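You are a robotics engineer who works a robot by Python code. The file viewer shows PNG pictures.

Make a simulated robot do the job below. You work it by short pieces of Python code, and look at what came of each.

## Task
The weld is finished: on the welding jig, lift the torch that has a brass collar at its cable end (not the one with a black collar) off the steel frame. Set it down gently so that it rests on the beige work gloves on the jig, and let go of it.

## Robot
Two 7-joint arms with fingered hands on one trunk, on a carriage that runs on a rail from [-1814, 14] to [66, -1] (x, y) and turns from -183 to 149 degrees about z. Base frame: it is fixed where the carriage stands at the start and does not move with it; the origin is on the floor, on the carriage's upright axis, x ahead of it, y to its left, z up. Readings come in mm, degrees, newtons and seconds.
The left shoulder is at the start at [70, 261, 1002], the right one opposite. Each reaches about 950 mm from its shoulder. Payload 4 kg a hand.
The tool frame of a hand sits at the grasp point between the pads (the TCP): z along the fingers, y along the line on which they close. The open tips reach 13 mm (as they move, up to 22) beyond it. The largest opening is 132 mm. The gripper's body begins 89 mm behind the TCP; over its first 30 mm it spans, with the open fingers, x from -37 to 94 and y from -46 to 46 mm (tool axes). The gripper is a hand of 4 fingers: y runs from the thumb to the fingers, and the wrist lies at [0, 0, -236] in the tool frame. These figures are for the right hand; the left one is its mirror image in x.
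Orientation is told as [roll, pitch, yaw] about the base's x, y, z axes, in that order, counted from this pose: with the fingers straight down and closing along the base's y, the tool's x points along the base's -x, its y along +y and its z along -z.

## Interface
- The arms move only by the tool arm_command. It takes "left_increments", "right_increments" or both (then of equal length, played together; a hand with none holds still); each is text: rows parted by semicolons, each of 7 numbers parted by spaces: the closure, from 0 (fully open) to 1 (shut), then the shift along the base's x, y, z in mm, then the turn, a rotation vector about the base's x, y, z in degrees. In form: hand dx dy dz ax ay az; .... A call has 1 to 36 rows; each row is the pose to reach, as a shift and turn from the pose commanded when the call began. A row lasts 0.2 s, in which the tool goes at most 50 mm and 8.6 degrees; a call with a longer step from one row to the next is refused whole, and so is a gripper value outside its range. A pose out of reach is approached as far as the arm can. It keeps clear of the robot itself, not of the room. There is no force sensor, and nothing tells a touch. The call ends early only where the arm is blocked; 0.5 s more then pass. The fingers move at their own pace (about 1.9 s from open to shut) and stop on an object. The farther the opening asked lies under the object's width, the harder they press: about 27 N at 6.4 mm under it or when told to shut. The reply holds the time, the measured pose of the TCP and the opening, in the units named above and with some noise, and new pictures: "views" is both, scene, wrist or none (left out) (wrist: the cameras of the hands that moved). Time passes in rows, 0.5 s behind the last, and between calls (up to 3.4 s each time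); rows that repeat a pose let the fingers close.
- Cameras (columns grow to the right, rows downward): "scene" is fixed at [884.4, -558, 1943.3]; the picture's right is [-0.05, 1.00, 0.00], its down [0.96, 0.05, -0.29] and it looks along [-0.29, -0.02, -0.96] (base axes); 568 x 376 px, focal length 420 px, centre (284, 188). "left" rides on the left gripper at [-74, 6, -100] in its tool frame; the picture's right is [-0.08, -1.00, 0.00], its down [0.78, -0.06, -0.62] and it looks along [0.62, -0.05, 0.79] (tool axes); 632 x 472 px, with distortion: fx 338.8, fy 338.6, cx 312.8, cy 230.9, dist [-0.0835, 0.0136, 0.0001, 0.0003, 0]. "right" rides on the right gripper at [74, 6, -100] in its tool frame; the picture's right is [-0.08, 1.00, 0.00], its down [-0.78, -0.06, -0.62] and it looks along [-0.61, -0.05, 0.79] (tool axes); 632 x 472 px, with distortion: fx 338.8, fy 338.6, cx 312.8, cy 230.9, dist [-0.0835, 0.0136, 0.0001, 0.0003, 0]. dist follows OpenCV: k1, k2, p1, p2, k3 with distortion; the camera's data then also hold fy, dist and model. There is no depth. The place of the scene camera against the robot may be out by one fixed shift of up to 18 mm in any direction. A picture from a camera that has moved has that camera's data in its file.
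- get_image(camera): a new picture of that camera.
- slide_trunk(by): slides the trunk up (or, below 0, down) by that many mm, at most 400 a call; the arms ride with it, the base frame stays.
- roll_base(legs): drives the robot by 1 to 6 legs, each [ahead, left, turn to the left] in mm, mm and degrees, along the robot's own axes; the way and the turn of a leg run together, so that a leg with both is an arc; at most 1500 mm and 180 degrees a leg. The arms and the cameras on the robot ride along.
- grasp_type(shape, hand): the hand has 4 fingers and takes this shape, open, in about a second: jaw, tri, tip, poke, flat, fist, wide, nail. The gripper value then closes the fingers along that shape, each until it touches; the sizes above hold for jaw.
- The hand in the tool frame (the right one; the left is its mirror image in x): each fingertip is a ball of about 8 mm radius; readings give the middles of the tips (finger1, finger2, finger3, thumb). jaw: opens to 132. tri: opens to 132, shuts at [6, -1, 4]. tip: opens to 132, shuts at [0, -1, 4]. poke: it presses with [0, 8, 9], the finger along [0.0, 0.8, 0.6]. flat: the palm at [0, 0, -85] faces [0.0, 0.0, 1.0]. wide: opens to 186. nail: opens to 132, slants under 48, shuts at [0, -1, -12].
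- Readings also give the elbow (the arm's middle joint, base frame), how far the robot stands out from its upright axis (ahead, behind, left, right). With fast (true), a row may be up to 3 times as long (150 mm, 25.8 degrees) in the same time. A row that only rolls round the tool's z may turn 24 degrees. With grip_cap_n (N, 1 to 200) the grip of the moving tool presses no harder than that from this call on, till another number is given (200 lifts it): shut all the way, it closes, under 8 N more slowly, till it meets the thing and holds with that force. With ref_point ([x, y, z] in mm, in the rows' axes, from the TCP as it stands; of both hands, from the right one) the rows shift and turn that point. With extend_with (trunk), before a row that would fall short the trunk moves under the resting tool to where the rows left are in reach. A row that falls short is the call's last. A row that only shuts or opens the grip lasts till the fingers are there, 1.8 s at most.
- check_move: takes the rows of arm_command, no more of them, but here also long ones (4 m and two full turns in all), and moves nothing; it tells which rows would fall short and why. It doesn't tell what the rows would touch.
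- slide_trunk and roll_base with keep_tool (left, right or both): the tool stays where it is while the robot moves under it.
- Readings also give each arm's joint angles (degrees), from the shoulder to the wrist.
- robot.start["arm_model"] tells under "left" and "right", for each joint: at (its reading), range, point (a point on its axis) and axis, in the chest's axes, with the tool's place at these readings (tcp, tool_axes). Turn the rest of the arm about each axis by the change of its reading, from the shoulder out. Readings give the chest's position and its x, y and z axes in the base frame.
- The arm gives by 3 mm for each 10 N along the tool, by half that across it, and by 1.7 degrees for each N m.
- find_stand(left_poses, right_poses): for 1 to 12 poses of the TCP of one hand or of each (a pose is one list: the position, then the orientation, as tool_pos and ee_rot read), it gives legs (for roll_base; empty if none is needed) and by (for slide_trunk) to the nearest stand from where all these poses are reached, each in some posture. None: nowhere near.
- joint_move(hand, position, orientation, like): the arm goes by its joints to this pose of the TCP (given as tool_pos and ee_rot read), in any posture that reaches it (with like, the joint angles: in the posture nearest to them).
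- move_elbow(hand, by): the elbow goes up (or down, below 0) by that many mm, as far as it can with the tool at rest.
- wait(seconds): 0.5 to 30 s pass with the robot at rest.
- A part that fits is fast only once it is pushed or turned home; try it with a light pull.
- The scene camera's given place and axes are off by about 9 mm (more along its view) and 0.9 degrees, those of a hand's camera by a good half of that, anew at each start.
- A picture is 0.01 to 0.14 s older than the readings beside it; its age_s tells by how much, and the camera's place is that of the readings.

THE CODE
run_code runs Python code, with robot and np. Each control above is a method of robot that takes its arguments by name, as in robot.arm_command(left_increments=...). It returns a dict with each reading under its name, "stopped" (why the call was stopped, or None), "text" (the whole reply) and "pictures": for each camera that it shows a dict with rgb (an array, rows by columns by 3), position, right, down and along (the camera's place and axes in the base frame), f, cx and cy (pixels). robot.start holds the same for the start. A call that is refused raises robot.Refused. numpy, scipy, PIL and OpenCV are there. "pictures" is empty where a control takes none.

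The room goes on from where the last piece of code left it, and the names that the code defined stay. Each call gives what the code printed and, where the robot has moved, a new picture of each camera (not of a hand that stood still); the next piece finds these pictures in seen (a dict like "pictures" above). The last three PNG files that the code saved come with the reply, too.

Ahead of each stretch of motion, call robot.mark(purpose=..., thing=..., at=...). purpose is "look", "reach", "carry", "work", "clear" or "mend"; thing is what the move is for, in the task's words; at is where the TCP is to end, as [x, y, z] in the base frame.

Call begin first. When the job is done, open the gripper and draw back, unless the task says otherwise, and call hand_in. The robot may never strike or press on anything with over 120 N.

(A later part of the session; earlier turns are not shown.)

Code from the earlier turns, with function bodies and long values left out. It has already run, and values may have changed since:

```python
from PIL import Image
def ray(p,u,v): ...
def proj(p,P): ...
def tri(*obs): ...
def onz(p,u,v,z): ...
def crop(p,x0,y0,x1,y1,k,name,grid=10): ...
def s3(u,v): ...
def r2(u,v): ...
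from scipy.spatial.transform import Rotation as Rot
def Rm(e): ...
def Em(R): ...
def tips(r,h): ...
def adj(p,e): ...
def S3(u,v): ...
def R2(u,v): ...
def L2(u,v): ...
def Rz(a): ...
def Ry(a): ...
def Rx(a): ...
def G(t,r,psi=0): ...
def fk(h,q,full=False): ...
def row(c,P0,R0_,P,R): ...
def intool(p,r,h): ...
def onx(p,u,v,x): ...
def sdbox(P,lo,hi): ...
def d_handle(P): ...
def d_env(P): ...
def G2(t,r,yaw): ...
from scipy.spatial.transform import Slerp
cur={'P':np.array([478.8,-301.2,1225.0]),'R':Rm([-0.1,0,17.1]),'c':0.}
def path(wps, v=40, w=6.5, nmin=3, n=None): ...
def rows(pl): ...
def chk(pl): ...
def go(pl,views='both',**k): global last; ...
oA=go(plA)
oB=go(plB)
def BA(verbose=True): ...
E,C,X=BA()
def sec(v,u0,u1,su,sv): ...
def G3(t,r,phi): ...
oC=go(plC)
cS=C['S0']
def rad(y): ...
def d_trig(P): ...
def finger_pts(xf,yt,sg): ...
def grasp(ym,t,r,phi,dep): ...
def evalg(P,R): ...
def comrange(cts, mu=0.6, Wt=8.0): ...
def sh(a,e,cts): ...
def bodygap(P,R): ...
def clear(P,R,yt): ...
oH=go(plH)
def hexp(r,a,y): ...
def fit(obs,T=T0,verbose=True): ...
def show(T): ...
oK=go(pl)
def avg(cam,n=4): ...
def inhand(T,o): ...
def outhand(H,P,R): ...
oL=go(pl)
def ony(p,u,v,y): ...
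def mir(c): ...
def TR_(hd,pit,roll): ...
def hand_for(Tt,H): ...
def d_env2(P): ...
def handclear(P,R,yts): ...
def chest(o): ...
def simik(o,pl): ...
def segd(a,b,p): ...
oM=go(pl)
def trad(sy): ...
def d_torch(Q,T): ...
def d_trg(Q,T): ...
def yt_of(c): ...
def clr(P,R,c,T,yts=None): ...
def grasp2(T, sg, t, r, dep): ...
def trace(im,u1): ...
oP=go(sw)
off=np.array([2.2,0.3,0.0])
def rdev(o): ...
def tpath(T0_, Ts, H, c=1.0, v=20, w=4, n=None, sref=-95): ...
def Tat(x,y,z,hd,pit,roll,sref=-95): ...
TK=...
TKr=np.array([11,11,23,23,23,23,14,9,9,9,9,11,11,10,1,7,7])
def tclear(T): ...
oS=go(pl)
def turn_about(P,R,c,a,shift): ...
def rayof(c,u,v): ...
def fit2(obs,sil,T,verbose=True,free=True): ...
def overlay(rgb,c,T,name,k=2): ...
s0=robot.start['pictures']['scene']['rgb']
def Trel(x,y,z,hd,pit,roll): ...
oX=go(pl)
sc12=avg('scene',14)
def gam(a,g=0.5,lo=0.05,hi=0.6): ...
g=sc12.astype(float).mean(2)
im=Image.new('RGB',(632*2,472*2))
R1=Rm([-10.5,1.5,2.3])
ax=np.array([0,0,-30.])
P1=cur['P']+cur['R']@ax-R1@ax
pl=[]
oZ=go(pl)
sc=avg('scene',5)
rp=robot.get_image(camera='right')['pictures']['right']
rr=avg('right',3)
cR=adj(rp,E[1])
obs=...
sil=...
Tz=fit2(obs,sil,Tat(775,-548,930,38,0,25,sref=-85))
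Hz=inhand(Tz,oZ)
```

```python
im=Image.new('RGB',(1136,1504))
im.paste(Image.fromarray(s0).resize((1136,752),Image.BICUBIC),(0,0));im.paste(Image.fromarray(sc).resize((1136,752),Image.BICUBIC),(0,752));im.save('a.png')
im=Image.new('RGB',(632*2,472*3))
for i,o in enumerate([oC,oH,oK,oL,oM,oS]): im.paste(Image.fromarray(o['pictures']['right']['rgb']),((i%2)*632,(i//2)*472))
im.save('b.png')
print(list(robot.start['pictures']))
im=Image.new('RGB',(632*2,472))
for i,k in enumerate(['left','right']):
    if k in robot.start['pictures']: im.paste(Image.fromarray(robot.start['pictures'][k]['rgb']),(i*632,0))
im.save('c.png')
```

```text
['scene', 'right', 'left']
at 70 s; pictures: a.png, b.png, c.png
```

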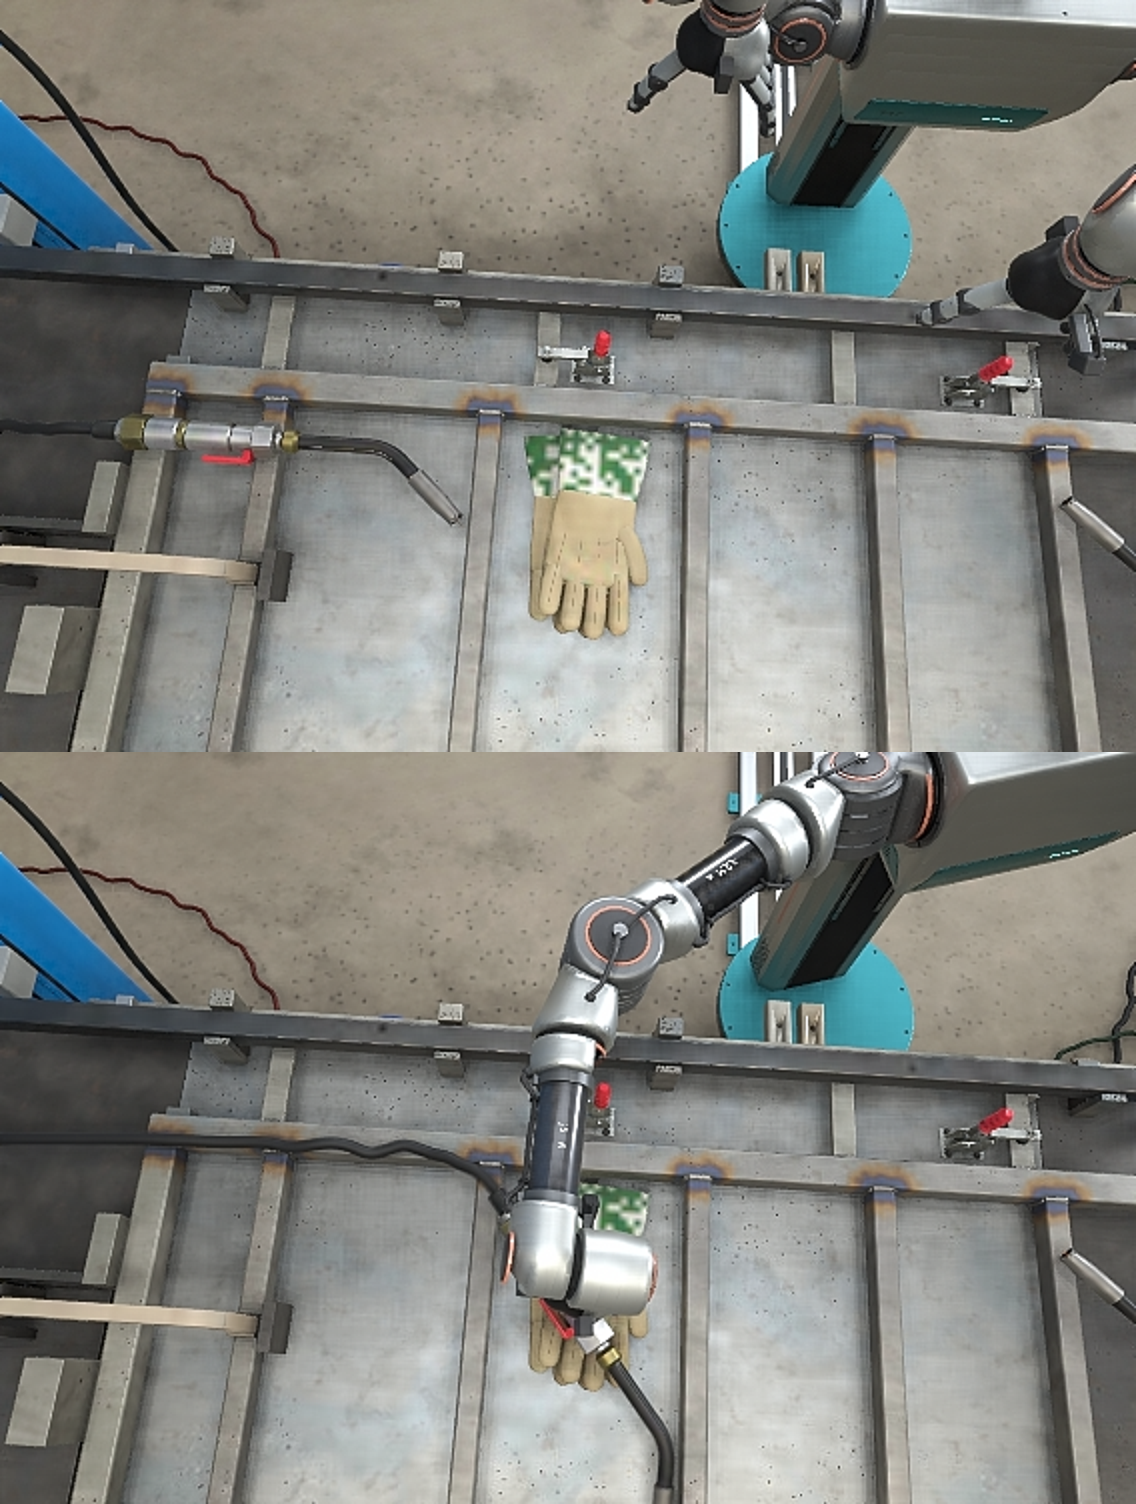

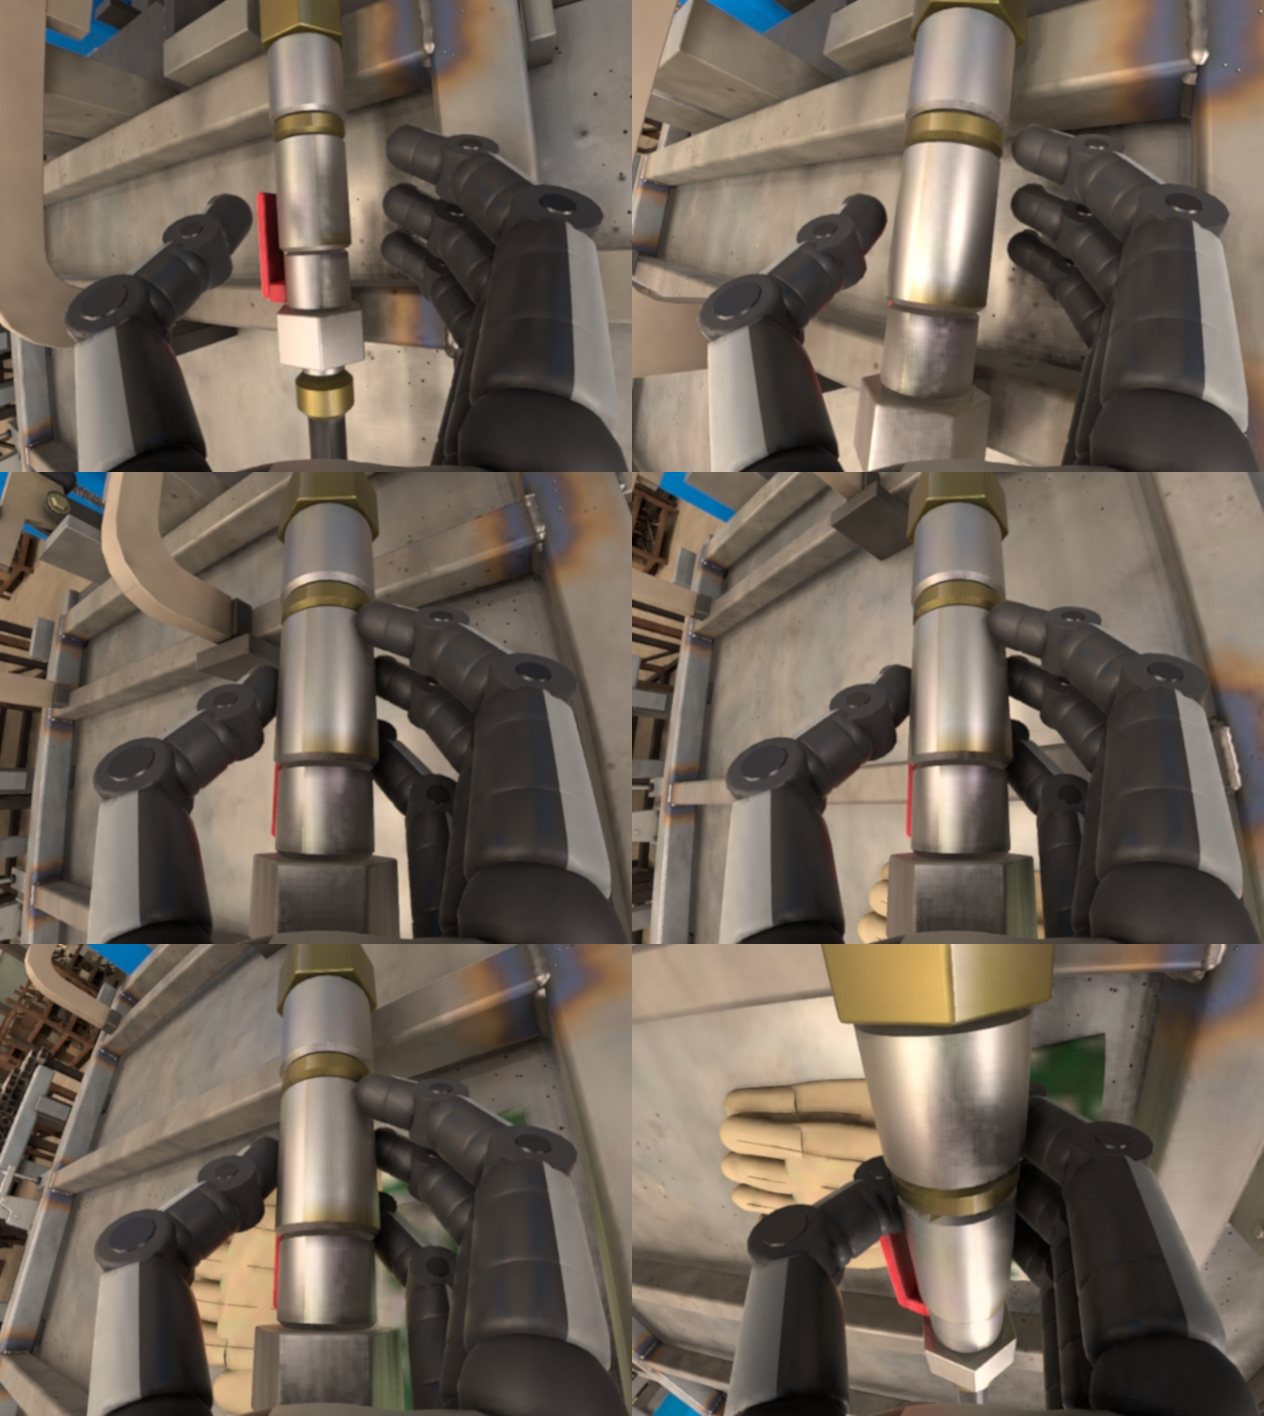

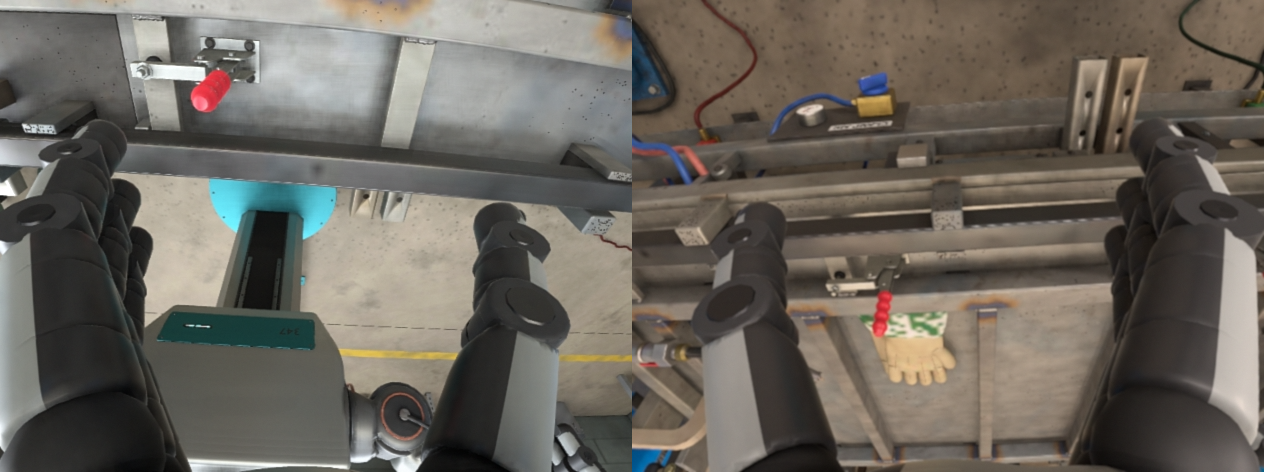

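```python
u=Tz[1][:,1].copy();u[2]=0;u/=np.linalg.norm(u);nr=np.array([u[1],-u[0],0]);O=Tz[0]*[1,1,0];hd=np.degrees(np.arctan2(u[1],u[0]))
def sn(p): return ((p-O)@u).round(1),((p-O)@nr).round(1),p[2].round(1)
print([sn(p) for p in tips(oZ,'right')])
off2=np.array([1.5,0.6,0])
from scipy.optimize import brentq
pl=[]
#      closure lean yaw-in-hand  thumb give, thumb offset, thumb s, z
for c,lean,psi,dt,ot,st,z in [(0.80,-9,34.7,8.5,25.5,-99.5,912.2),(0.75,-7,35,7,26,-101.5,911.8),(0.70,-5,35,6,26,-104,911.2),(0.65,-3,35.3,5,26.3,-107,910.6),(0.60,-1.5,36,4,26.5,-111,910.2),(0.54,0,38,3.5,26.8,-116,909.8),(0.46,0,43,3,27.2,-124,909.8),(0.38,0,47.5,3,27.5,-132,909.8),(0.31,0,50.5,2.5,27.5,-138,909.8),(0.25,0,52.5,2.5,27.5,-142,909.8)]:
    R=Rz(hd-psi)@Rm([lean,0,0]);yf=8+66*(1-c);yt=10+66*(1-c)+dt
    th=O+u*st+nr*ot;P=th-R@[0,-yt,4];P[2]=z
    f=[P+R@[x,yf,5] for x in (23,0,-23)]
    print(c,P.round(1),Em(R).round(1),'f3',sn(f[2]),'f2',sn(f[1]),'th',sn(P+R@[0,-yt,4]),clr(P,R,c,(Tz[0]-[0,0,min(8,(0.85-c)*35)],Tz[1]),yts=[yf,yf,yf,yt]))
    pl.append((P-off2,R,c))
print(cur['P'],Em(cur['R']));chk(pl);
```

```text
[(np.float64(-92.2), np.float64(-22.6), np.float64(904.5)), (np.float64(-72.6), np.float64(-10.2), np.float64(903.8)), (np.float64(-49.9), np.float64(-2.9), np.float64(903.9)), (np.float64(-98.0), np.float64(26.6), np.float64(913.9))]
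0.8 [ 775.4 -537.5  912.2] [-9.   0.   2.3] f3 (np.float64(-50.9), np.float64(-4.2), np.float64(903.9)) f2 (np.float64(-69.8), np.float64(-17.3), np.float64(903.9)) th (np.float64(-99.5), np.float64(25.5), np.float64(913.2)) ('env', [1, 1, 1, 17], 'torch', [13, 1, -9, -1], 'trig', 7, 'body', 98, 56)
0.75 [ 774.2 -537.2  911.8] [-7.  0.  2.] f3 (np.float64(-49.7), np.float64(-7.9), np.float64(903.9)) f2 (np.float64(-68.6), np.float64(-21.1), np.float64(903.9)) th (np.float64(-101.5), np.float64(26.0), np.float64(911.9)) ('env', [1, 1, 1, 17], 'torch', [15, 3, -7, 0], 'trig', 9, 'body', 100, 58)
0.7 [ 772.1 -536.5  911.2] [-5.  0.  2.] f3 (np.float64(-48.9), np.float64(-12.6), np.float64(903.8)) f2 (np.float64(-67.7), np.float64(-25.8), np.float64(903.8)) th (np.float64(-104.0), np.float64(26.0), np.float64(910.3)) ('env', [1, 1, 1, 17], 'torch', [19, 7, -4, 0], 'trig', 11, 'body', 100, 59)
0.65 [ 770.  -536.3  910.6] [-3.   0.   1.7] f3 (np.float64(-48.3), np.float64(-16.8), np.float64(904.0)) f2 (np.float64(-67.1), np.float64(-30.1), np.float64(904.0)) th (np.float64(-107.0), np.float64(26.3), np.float64(908.6)) ('env', [1, 1, 1, 17], 'torch', [22, 10, -1, 0], 'trig', 14, 'body', 97, 59)
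0.6 [ 767.4 -536.6  910.2] [-1.5  0.   1. ] f3 (np.float64(-48.5), np.float64(-20.5), np.float64(904.3)) f2 (np.float64(-67.1), np.float64(-34.0), np.float64(904.3)) th (np.float64(-111.0), np.float64(26.5), np.float64(907.3)) ('env', [1, 1, 1, 16], 'torch', [26, 13, 2, 0], 'trig', 18, 'body', 95, 59)
0.54 [ 765.  -536.5  909.8] [ 0.  0. -1.] f3 (np.float64(-47.3), np.float64(-23.8), np.float64(904.8)) f2 (np.float64(-65.4), np.float64(-38.0), np.float64(904.8)) th (np.float64(-116.0), np.float64(26.8), np.float64(905.8)) ('env', [2, 2, 2, 15], 'torch', [30, 16, 4, 1], 'trig', 23, 'body', 92, 57)
0.46 [ 763.2 -537.1  909.8] [ 0.  0. -6.] f3 (np.float64(-44.2), np.float64(-24.6), np.float64(904.8)) f2 (np.float64(-61.1), np.float64(-40.3), np.float64(904.8)) th (np.float64(-124.0), np.float64(27.2), np.float64(905.8)) ('env', [2, 2, 2, 15], 'torch', [33, 18, 4, -1], 'trig', 24, 'body', 92, 57)
0.38 [ 761.7 -537.5  909.8] [  0.    0.  -10.5] f3 (np.float64(-40.6), np.float64(-25.0), np.float64(904.8)) f2 (np.float64(-56.2), np.float64(-42.0), np.float64(904.8)) th (np.float64(-132.0), np.float64(27.5), np.float64(905.8)) ('env', [2, 2, 2, 15], 'torch', [36, 19, 3, -2], 'trig', 24, 'body', 91, 57)
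0.31 [ 760.7 -537.7  909.8] [  0.    0.  -13.5] f3 (np.float64(-37.3), np.float64(-25.7), np.float64(904.8)) f2 (np.float64(-51.9), np.float64(-43.5), np.float64(904.8)) th (np.float64(-138.0), np.float64(27.5), np.float64(905.8)) ('env', [2, 2, 2, 15], 'torch', [37, 21, 3, -3], 'trig', 24, 'body', 91, 57)
0.25 [ 760.5 -536.8  909.8] [  0.    0.  -15.5] f3 (np.float64(-33.2), np.float64(-27.0), np.float64(904.8)) f2 (np.float64(-47.2), np.float64(-45.2), np.float64(904.8)) th (np.float64(-142.0), np.float64(27.5), np.float64(905.8)) ('env', [2, 2, 2, 15], 'torch', [38, 22, 3, -3], 'trig', 25, 'body', 91, 57)
[ 776.30938991 -540.78526881  912.3       ] [-10.5   1.5   2.3]
10 every row is in reach
right fingertips at the last pose, as now bent (base frame): [[740.0, -526.0, 907.0], [764.0, -525.0, 904.0], [789.0, -521.0, 905.0], [755.0, -558.0, 906.0]]
at 70 s; pictures: scene
```

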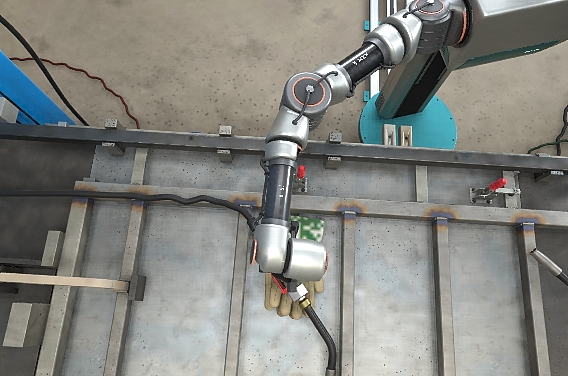

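```python
pl=[]
for c,lean,psi,dt,ot,st,z in [(0.80,-9,34.7,8.5,25.5,-99.5,912.2),(0.75,-7,35,7,26,-101.5,911.8),(0.70,-5,35,6,26,-104,911.2),(0.65,-3,35.3,5,26.3,-107,910.6),(0.60,-1.5,36.3,4,26.5,-111,910.2),(0.54,0,39.5,3.5,27,-117,909.8),(0.46,0,44,3,28,-126,909.8),(0.38,0,48,3,28.7,-134,909.8),(0.31,0,51,2.5,29,-140,909.8)]:
    R=Rz(hd-psi)@Rm([lean,0,0]);yf=8+66*(1-c);yt=10+66*(1-c)+dt
    th=O+u*st+nr*ot;P=th-R@[0,-yt,4];P[2]=z
    pl.append((P-off2,R,c))
robot.mark(purpose="carry",thing="torch with the brass collar",at=[float(x) for x in pl[-1][0].round(0)])
o1=go(pl);print(rdev(o1),np.array(o1['right_tool_pos'])-cur['P']);print(tips(o1,'right').round(1))
sc=avg('scene',5);rp=robot.get_image(camera='right')['pictures']['right'];rr=avg('right',3);cR=adj(rp,E[1])
crop(sc,140,170,300,260,8,'a.png',grid=10);crop(rr,0,0,632,472,2,'b.png',grid=20);crop(sc,220,190,370,376,6,'c.png',grid=10)
```

```text
stopped None
time_s 72.7
right_tool_pos [758.4, -541.2, 909.9]
right_ee_rot [-0.3, -0.1, -13.4]
right_gripper_width 91.7
right_fingertips [[23.2, 46.9, 5.8], [-0.7, 46.1, 4.8], [-23.6, 60.4, 4.3], [0.2, -52.9, 4.0]]
right_joint angles [106.7, 74.6, -106.8, 50.6, -86.5, 92.3, 95.7]
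right_elbow [427.5, -529.9, 1130.6]
chest position [62.4, -0.3, 1103.6]
cmd [ 759.  -540.8  909.8] [  0.   0. -14.]
[-0.32 -0.03  0.62] [-0.57102796 -0.39136482  0.1       ]
[[ 746.7 -490.2  903.8]
 [ 769.8 -496.5  904.9]
 [ 795.4 -487.9  905.3]
 [ 745.9 -592.6  906.2]]
at 73 s; pictures: scene, right, a.png, b.png, c.png
```

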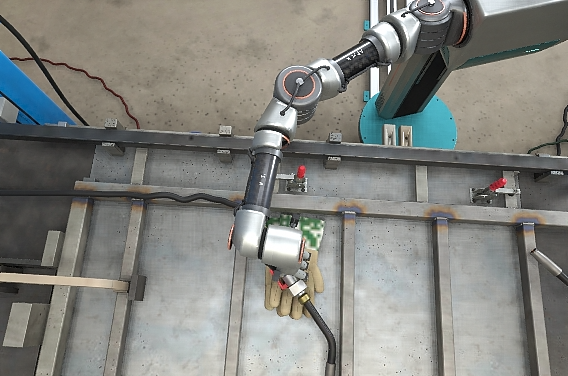

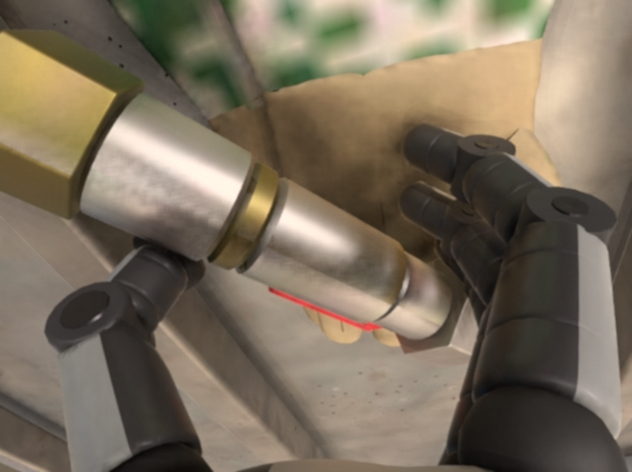

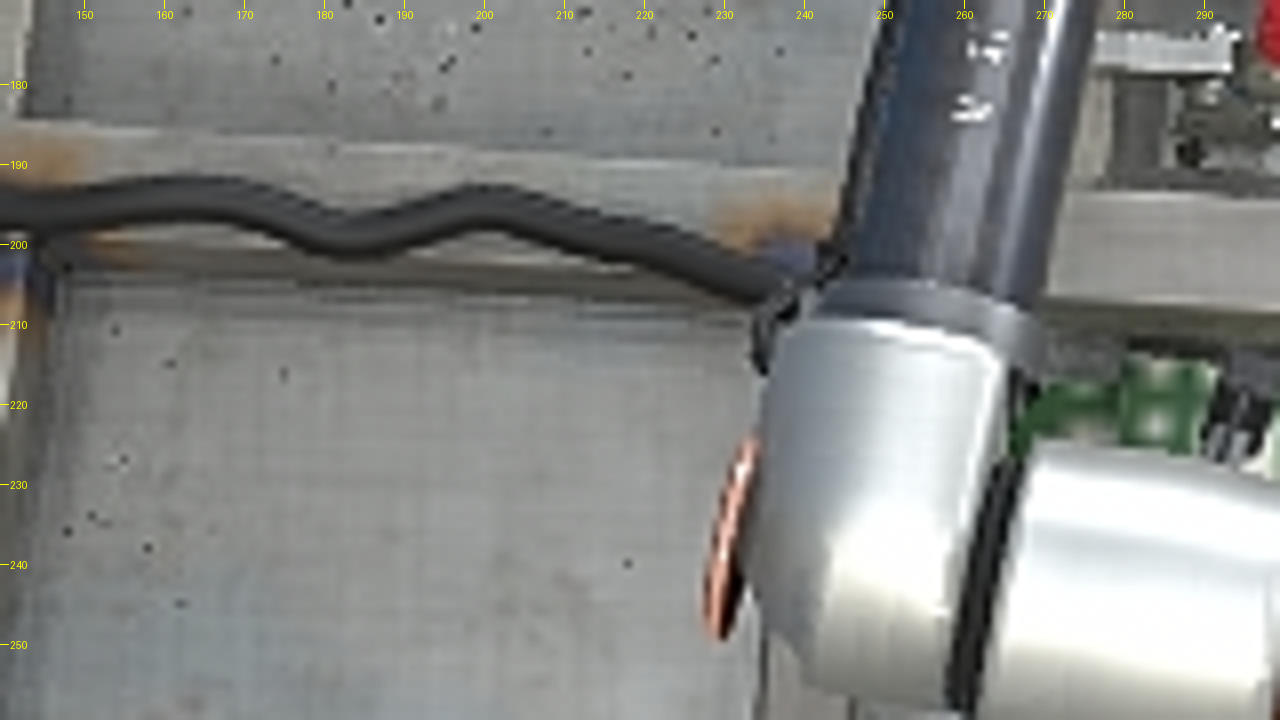

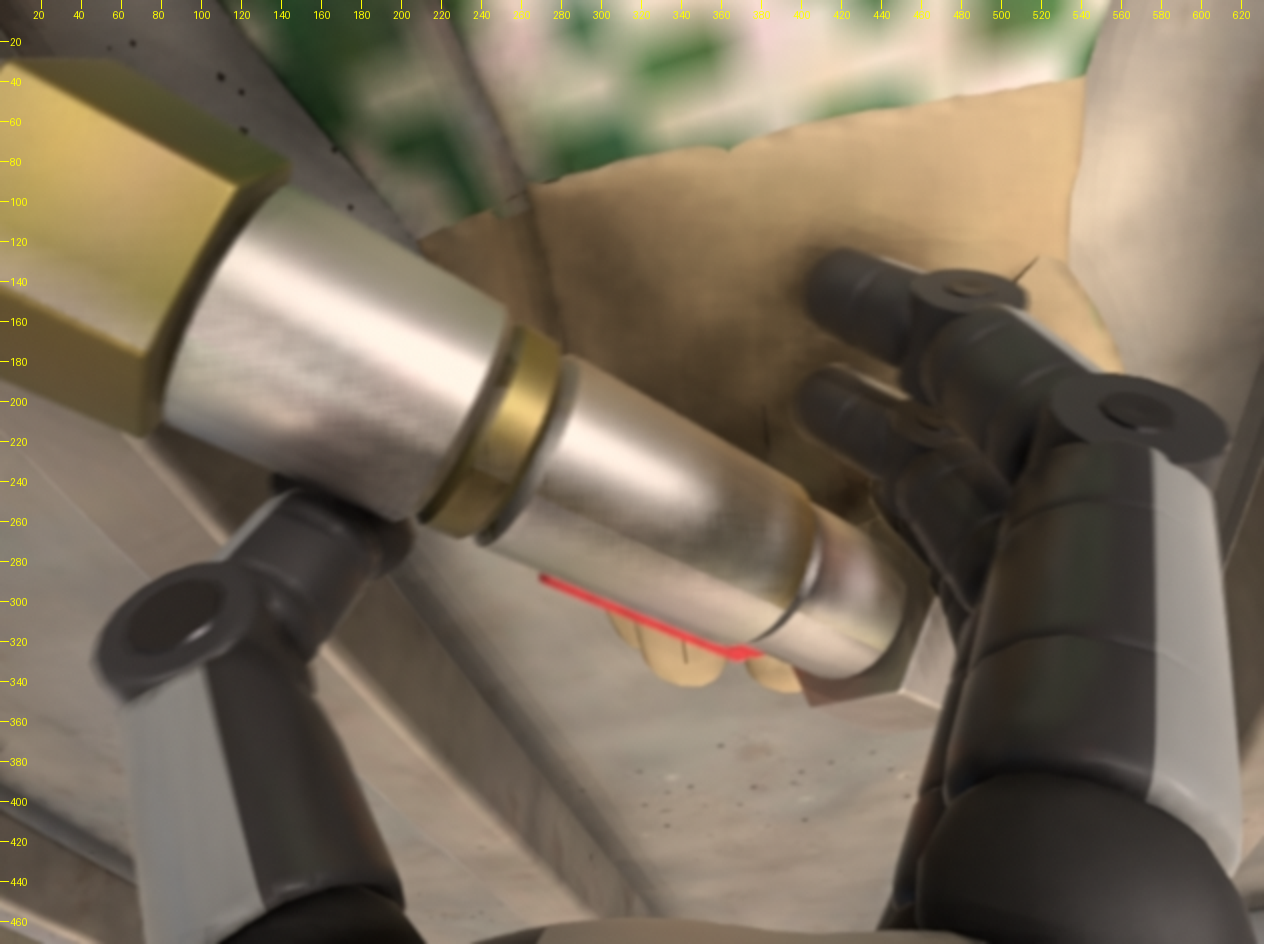

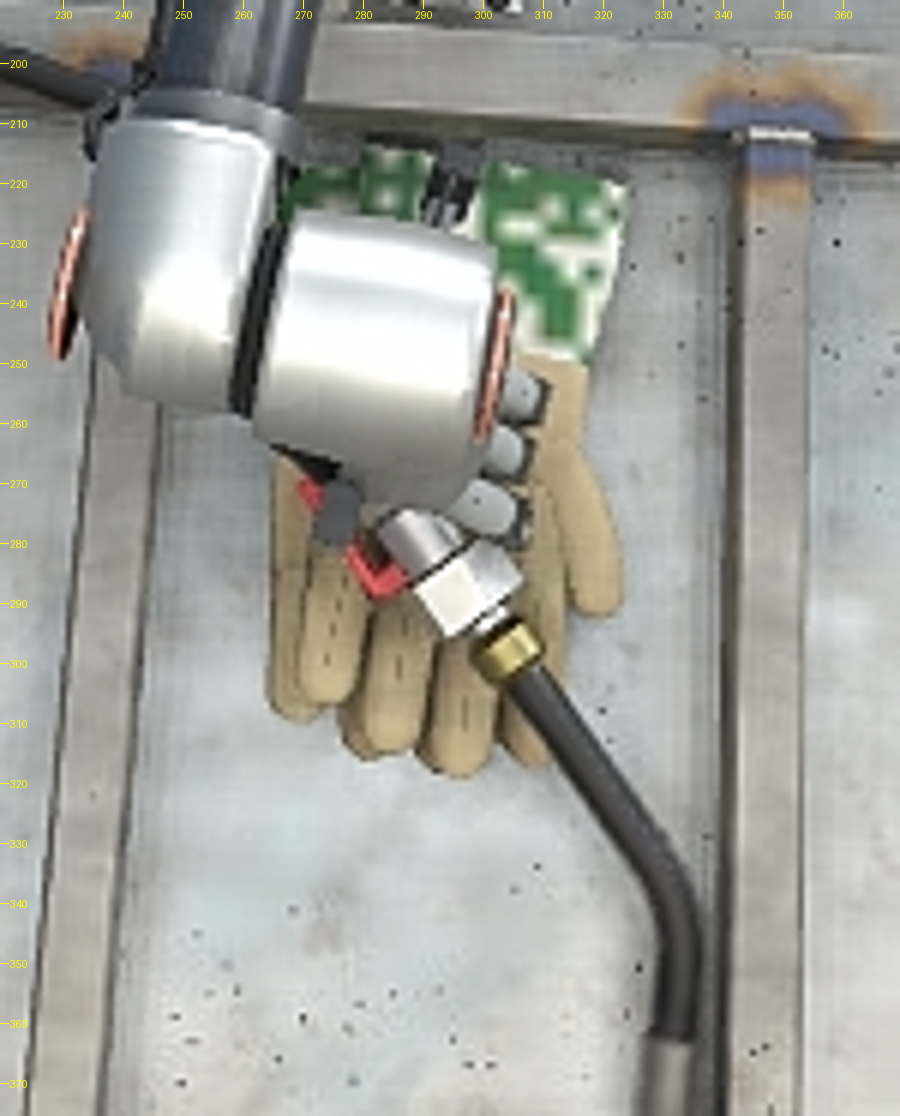

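```python
obs=[('nut',cS,303.8,297.5,.6),('nozb',cS,331.2,362.5,1),('colA',cR,72,177,3),('colD',cR,71,217,3),('colB',cR,116,92,3),('colC',cR,144,83,3),('blkD',cR,405,352,3),('blkA',cR,451,345,3)]
sil=[(cR,86,213,19),(cR,190,254,19),(cR,150,96,19),(cR,248,148,19),(cR,255,279,17.5),(cR,295,181,17.5),(cR,392,238,17.5)]
Tq=fit2(obs,sil,Tat(768,-552,920,37,-2,22,sref=-85))
print(np.c_[TK,TKr,d_env2(TK@Tq[1].T+Tq[0])-TKr].round(0))
u=Tq[1][:,1].copy();u[2]=0;u/=np.linalg.norm(u);nr=np.array([u[1],-u[0],0]);O=Tq[0]*[1,1,0];hd=np.degrees(np.arctan2(u[1],u[0]))
print([tuple(map(float,sn(p))) for p in tips(o1,'right')])
overlay(rr,cR,Tq,'a.png')
```

```text
res [-0.2 -0.1  0.   0.1 -0.4  0.  -0.2  0.6  0.4  0.2  0.2 -0.7 -0.   0.5
 -0.  -0.1  0.8 -1.4 -0.5  1.4  0.9  0.7 -1.   0.2  0. ]
heading 37.9 pitch -2.4 roll 19.4 {'relief': [655.0, -628.0, 925.0], 'col': [695.0, -597.0, 923.0], 'nut': [844.0, -481.0, 915.0], 'bend': [929.0, -416.0, 911.0], 'tip': [1059.0, -417.0, 878.0]} block [ 821.  -499.4  916.4]
[[   0. -220.    0.   11.   -1.]
 [   0. -195.    0.   11.    5.]
 [   0. -183.    0.   23.   -1.]
 [   0. -158.    0.   23.   14.]
 [   0.  -22.    0.   23.    1.]
 [   0.   -2.    0.   23.   -0.]
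 [   0.   18.    0.   14.    8.]
 [   0.   60.    0.    9.   11.]
 [   0.  100.    0.    9.   20.]
 [   0.  130.    0.    9.   16.]
 [  15.  155.    0.    9.   12.]
 [  34.  175.    0.   11.   12.]
 [  60.  201.    0.   11.    7.]
 [  86.  228.    0.   10.   -2.]
 [  91.  235.    0.    1.    5.]
 [  28.  -80.    0.    7.   13.]
 [  28.  -30.    0.    7.    8.]]
[(-64.5, -52.9, 903.8), (-50.2, -33.7, 904.9), (-24.7, -24.8, 905.3), (-128.0, 27.5, 906.2)]
at 73 s; pictures: a.png
```

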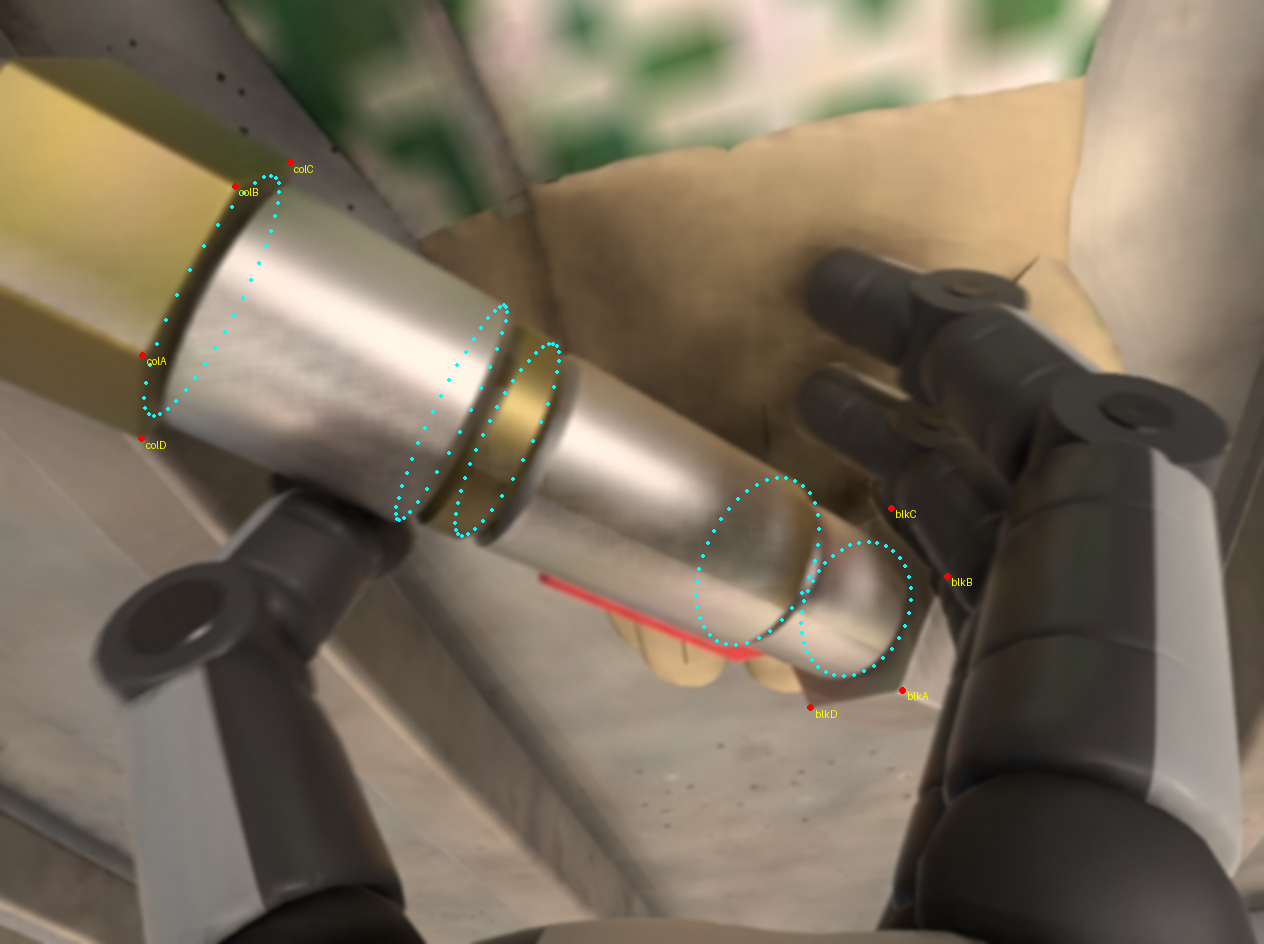

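```python
thl=np.array([0,-53,4.]);th0=cur['P']+cur['R']@thl;print(th0)
th1=th0+[-6,32,5]
pl=[];n=10
sp=np.minimum(np.minimum(np.arange(1,n+1),np.arange(n,0,-1))/2.5,1);fs=np.cumsum(sp)/sp.sum()
for f in fs:
    R=Rz(-25*f**0.85)@cur['R'];th=th0+(th1-th0)*[f,f**1.25,min(1,2.5*f)]
    pl.append((th-R@thl,R,cur['c']))
    print(pl[-1][0].round(1),Em(R).round(1),handclear(pl[-1][0],R,[42,42,76,55]))
ck=chk(pl)
if 'every row is in reach' in ck['text']:
    robot.mark(purpose="mend",thing="torch with the brass collar",at=[float(x) for x in pl[-1][0].round(0)])
    o2=go(pl);print(rdev(o2),np.array(o2['right_tool_pos'])-cur['P']);print(tips(o2,'right').round(1))
    sc=avg('scene',5);rp=robot.get_image(camera='right')['pictures']['right'];rr=avg('right',3);cR=adj(rp,E[1])
    crop(sc,140,170,300,260,8,'a.png',grid=10);crop(rr,0,0,632,472,2,'b.png',grid=20);crop(sc,220,190,370,376,6,'c.png',grid=10)
```

```text
[ 746.12824289 -592.22908706  905.8       ]
[ 760.4 -540.5  910.4] [  0.    0.  -15.9] ([4, 4, 4, 17], 90)
[ 762.4 -539.2  911.6] [  0.    0.  -18.8] ([5, 5, 5, 18], 91)
[ 764.4 -537.1  913.1] [  0.   0. -22.] ([7, 7, 7, 20], 94)
[ 766.3 -534.6  914.6] [  0.   0. -25.] ([8, 8, 8, 21], 96)
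[ 767.9 -531.9  914.8] [  0.    0.  -27.9] ([8, 8, 8, 21], 97)
[ 769.4 -529.1  914.8] [  0.    0.  -30.7] ([8, 8, 8, 21], 98)
[ 770.8 -526.1  914.8] [  0.    0.  -33.3] ([8, 8, 8, 19], 100)
[ 772.1 -522.9  914.8] [  0.   0. -36.] ([8, 8, 8, 16], 101)
[ 773.  -520.4  914.8] [  0.   0. -38.] ([8, 8, 8, 14], 103)
[ 773.5 -519.1  914.8] [  0.   0. -39.] ([8, 8, 8, 13], 103)
10 every row is in reach
right fingertips at the last pose, as now bent (base frame): [[782.0, -473.0, 909.0], [800.0, -488.0, 909.0], [829.0, -489.0, 909.0], [745.0, -556.0, 911.0]]
stopped None
time_s 75.6
right_tool_pos [774.0, -523.6, 909.9]
right_ee_rot [-0.2, 0.6, -36.4]
right_gripper_width 88.2
right_fingertips [[22.7, 46.8, 6.3], [-0.5, 47.2, 6.1], [-23.5, 58.0, 5.2], [-0.5, -59.8, 2.1]]
right_joint angles [105.1, 71.6, -105.7, 48.5, -85.5, 92.6, 119.8]
right_elbow [442.9, -516.4, 1129.8]
chest position [63.9, -0.4, 1102.4]
cmd [ 773.5 -519.1  914.8] [  0.   0. -39.]
[0.21 0.6  2.62] [ 0.501019   -4.54607339 -4.9       ]
[[ 783.4 -472.4  903.7]
 [ 802.3 -485.9  903.6]
 [ 827.3 -490.8  904.3]
 [ 738.9 -572.   908. ]]
at 76 s; pictures: scene, right, a.png, b.png, c.png
```

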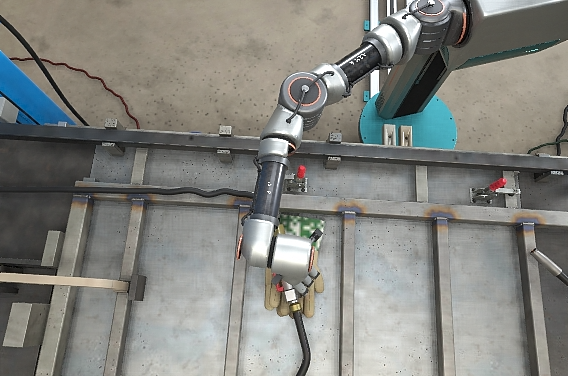

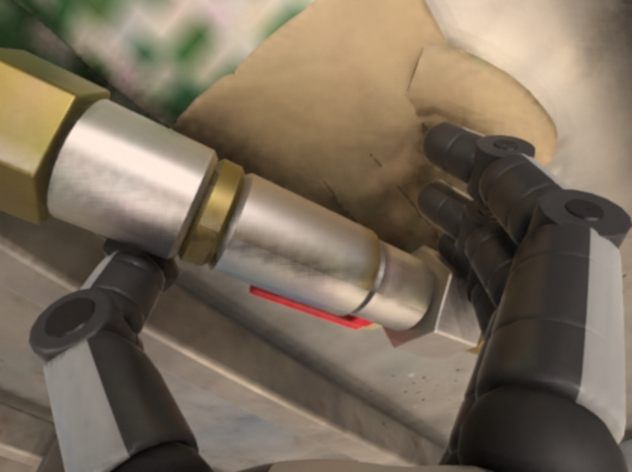

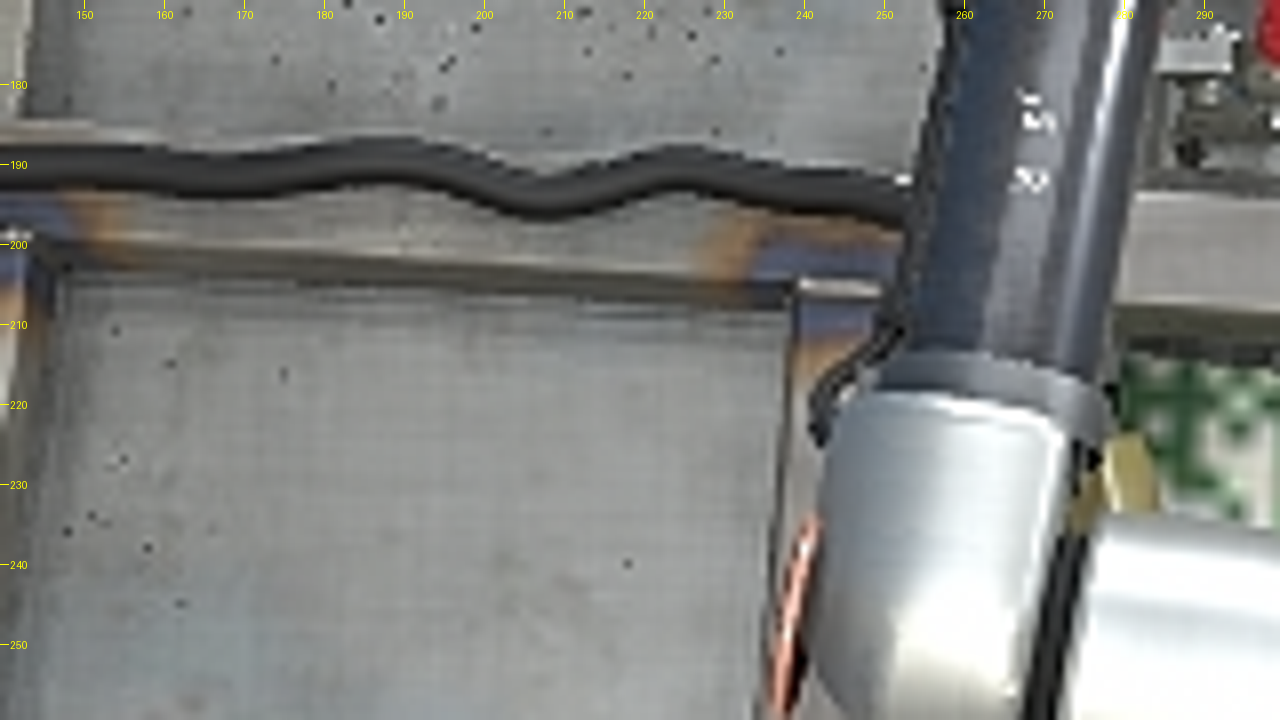

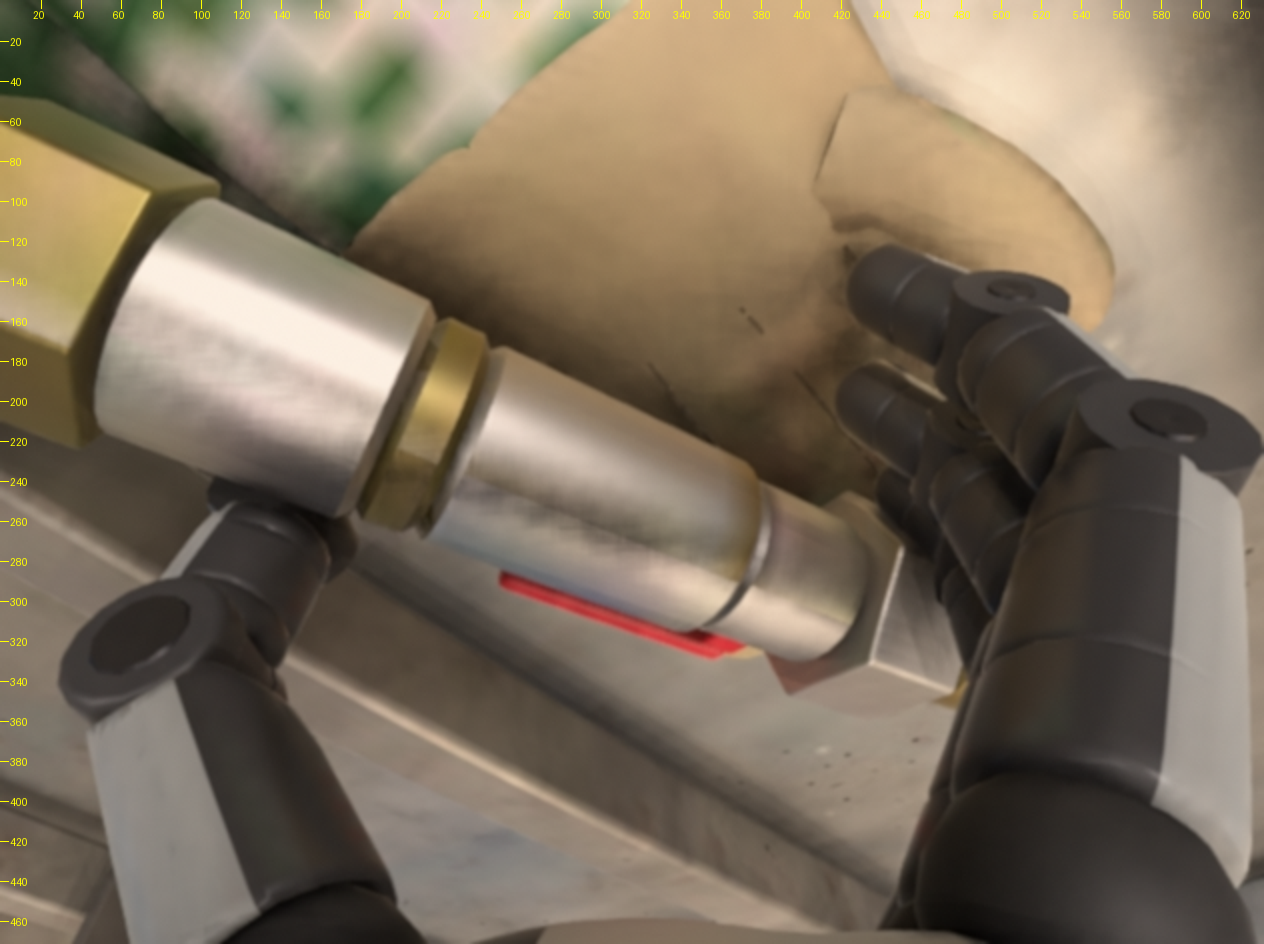

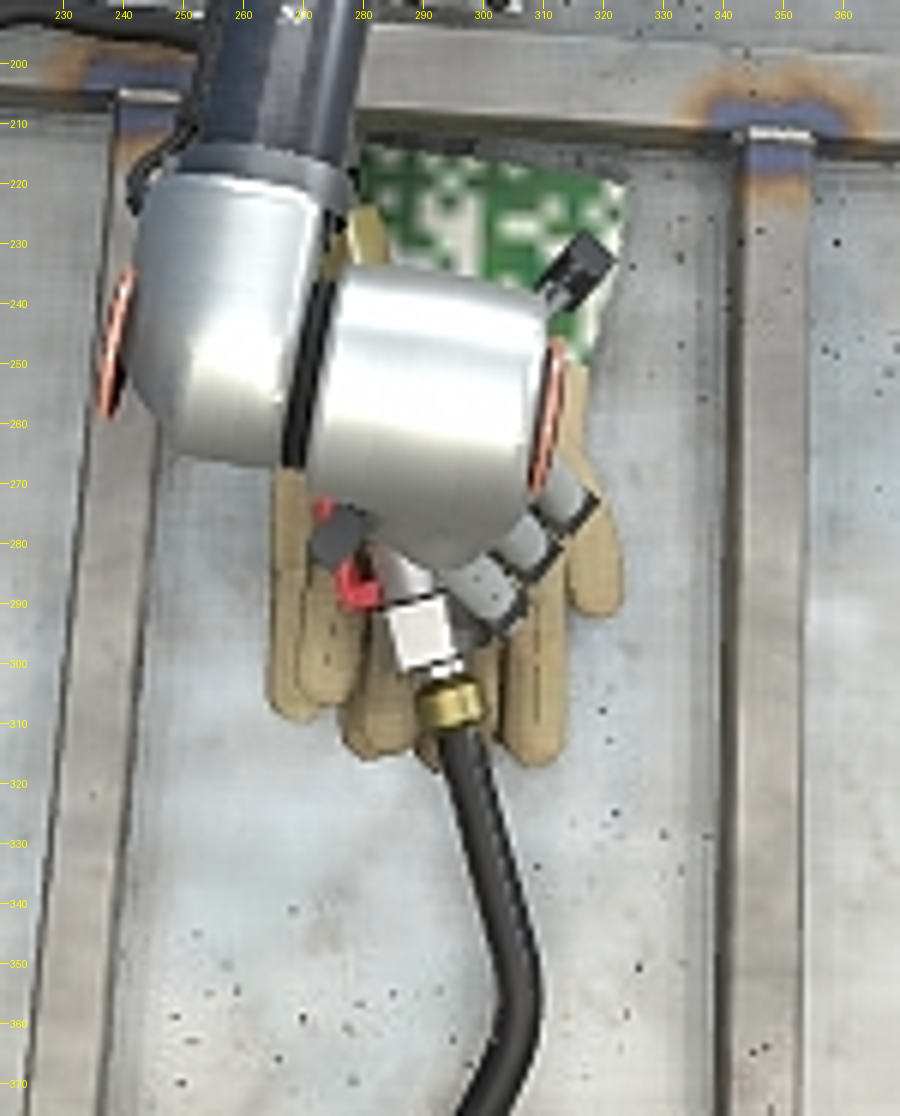

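```python
obs=[('nut',cS,294.4,306.3,.6),('colA',cR,33,176,3),('colD',cR,39,222,3),('colB',cR,74,95,3),('colC',cR,109,93,3),('blkD',cR,395,345,3),('blkA',cR,435,331,3),('blkB',cR,451,272,3),('blkC',cR,424,245,3),('bend',cS,305,349,2.5)]
sil=[(cR,54,217,19),(cR,160,255,19),(cR,112,101,19),(cR,210,146,19),(cR,225,273,17.5),(cR,262,177,17.5),(cR,368,229,17.5)]
Tr=fit2(obs,sil,Tat(768,-536,920,16,-2,20,sref=-85))
print(np.c_[TK,TKr,d_env2(TK@Tr[1].T+Tr[0])-TKr].round(0))
u=Tr[1][:,1].copy();u[2]=0;u/=np.linalg.norm(u);nr=np.array([u[1],-u[0],0]);O=Tr[0]*[1,1,0];hd=np.degrees(np.arctan2(u[1],u[0]))
print([tuple(map(float,sn(p))) for p in tips(o2,'right')])
overlay(rr,cR,Tr,'a.png');crop(gam(sc,0.8,0.08,0.6),0,165,290,235,4,'b.png',grid=10)
```

```text
res [ 0.1  0.  -0.1 -0.   0.1  0.7  0.7 -0.  -0.3 -1.2 -0.9  0.7  0.  -0.
  0.3 -0.3 -0.2 -0.7  0.4  1.5  0.7 -0.1 -0.2  1.  -0.5  0.3 -0.6 -0.2
 -0.3]
heading 17.1 pitch -3.2 roll 14.7 {'relief': [637.0, -572.0, 927.0], 'col': [686.0, -557.0, 924.0], 'nut': [866.0, -502.0, 914.0], 'bend': [968.0, -470.0, 908.0], 'tip': [1090.0, -520.0, 881.0]} block [ 838.  -510.3  915.6]
[[   0. -220.    0.   11.    6.]
 [   0. -195.    0.   11.   24.]
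 [   0. -183.    0.   23.   10.]
 [   0. -158.    0.   23.    8.]
 [   0.  -22.    0.   23.    0.]
 [   0.   -2.    0.   23.   -1.]
 [   0.   18.    0.   14.    7.]
 [   0.   60.    0.    9.   17.]
 [   0.  100.    0.    9.   30.]
 [   0.  130.    0.    9.   29.]
 [  15.  155.    0.    9.   24.]
 [  34.  175.    0.   11.   16.]
 [  60.  201.    0.   11.    8.]
 [  86.  228.    0.   10.    1.]
 [  91.  235.    0.    1.    8.]
 [  28.  -80.    0.    7.   13.]
 [  28.  -30.    0.    7.   10.]]
[(-52.6, -52.3, 903.7), (-38.4, -33.9, 903.6), (-16.0, -21.8, 904.3), (-124.4, 29.9, 908.0)]
at 76 s; pictures: a.png, b.png
```

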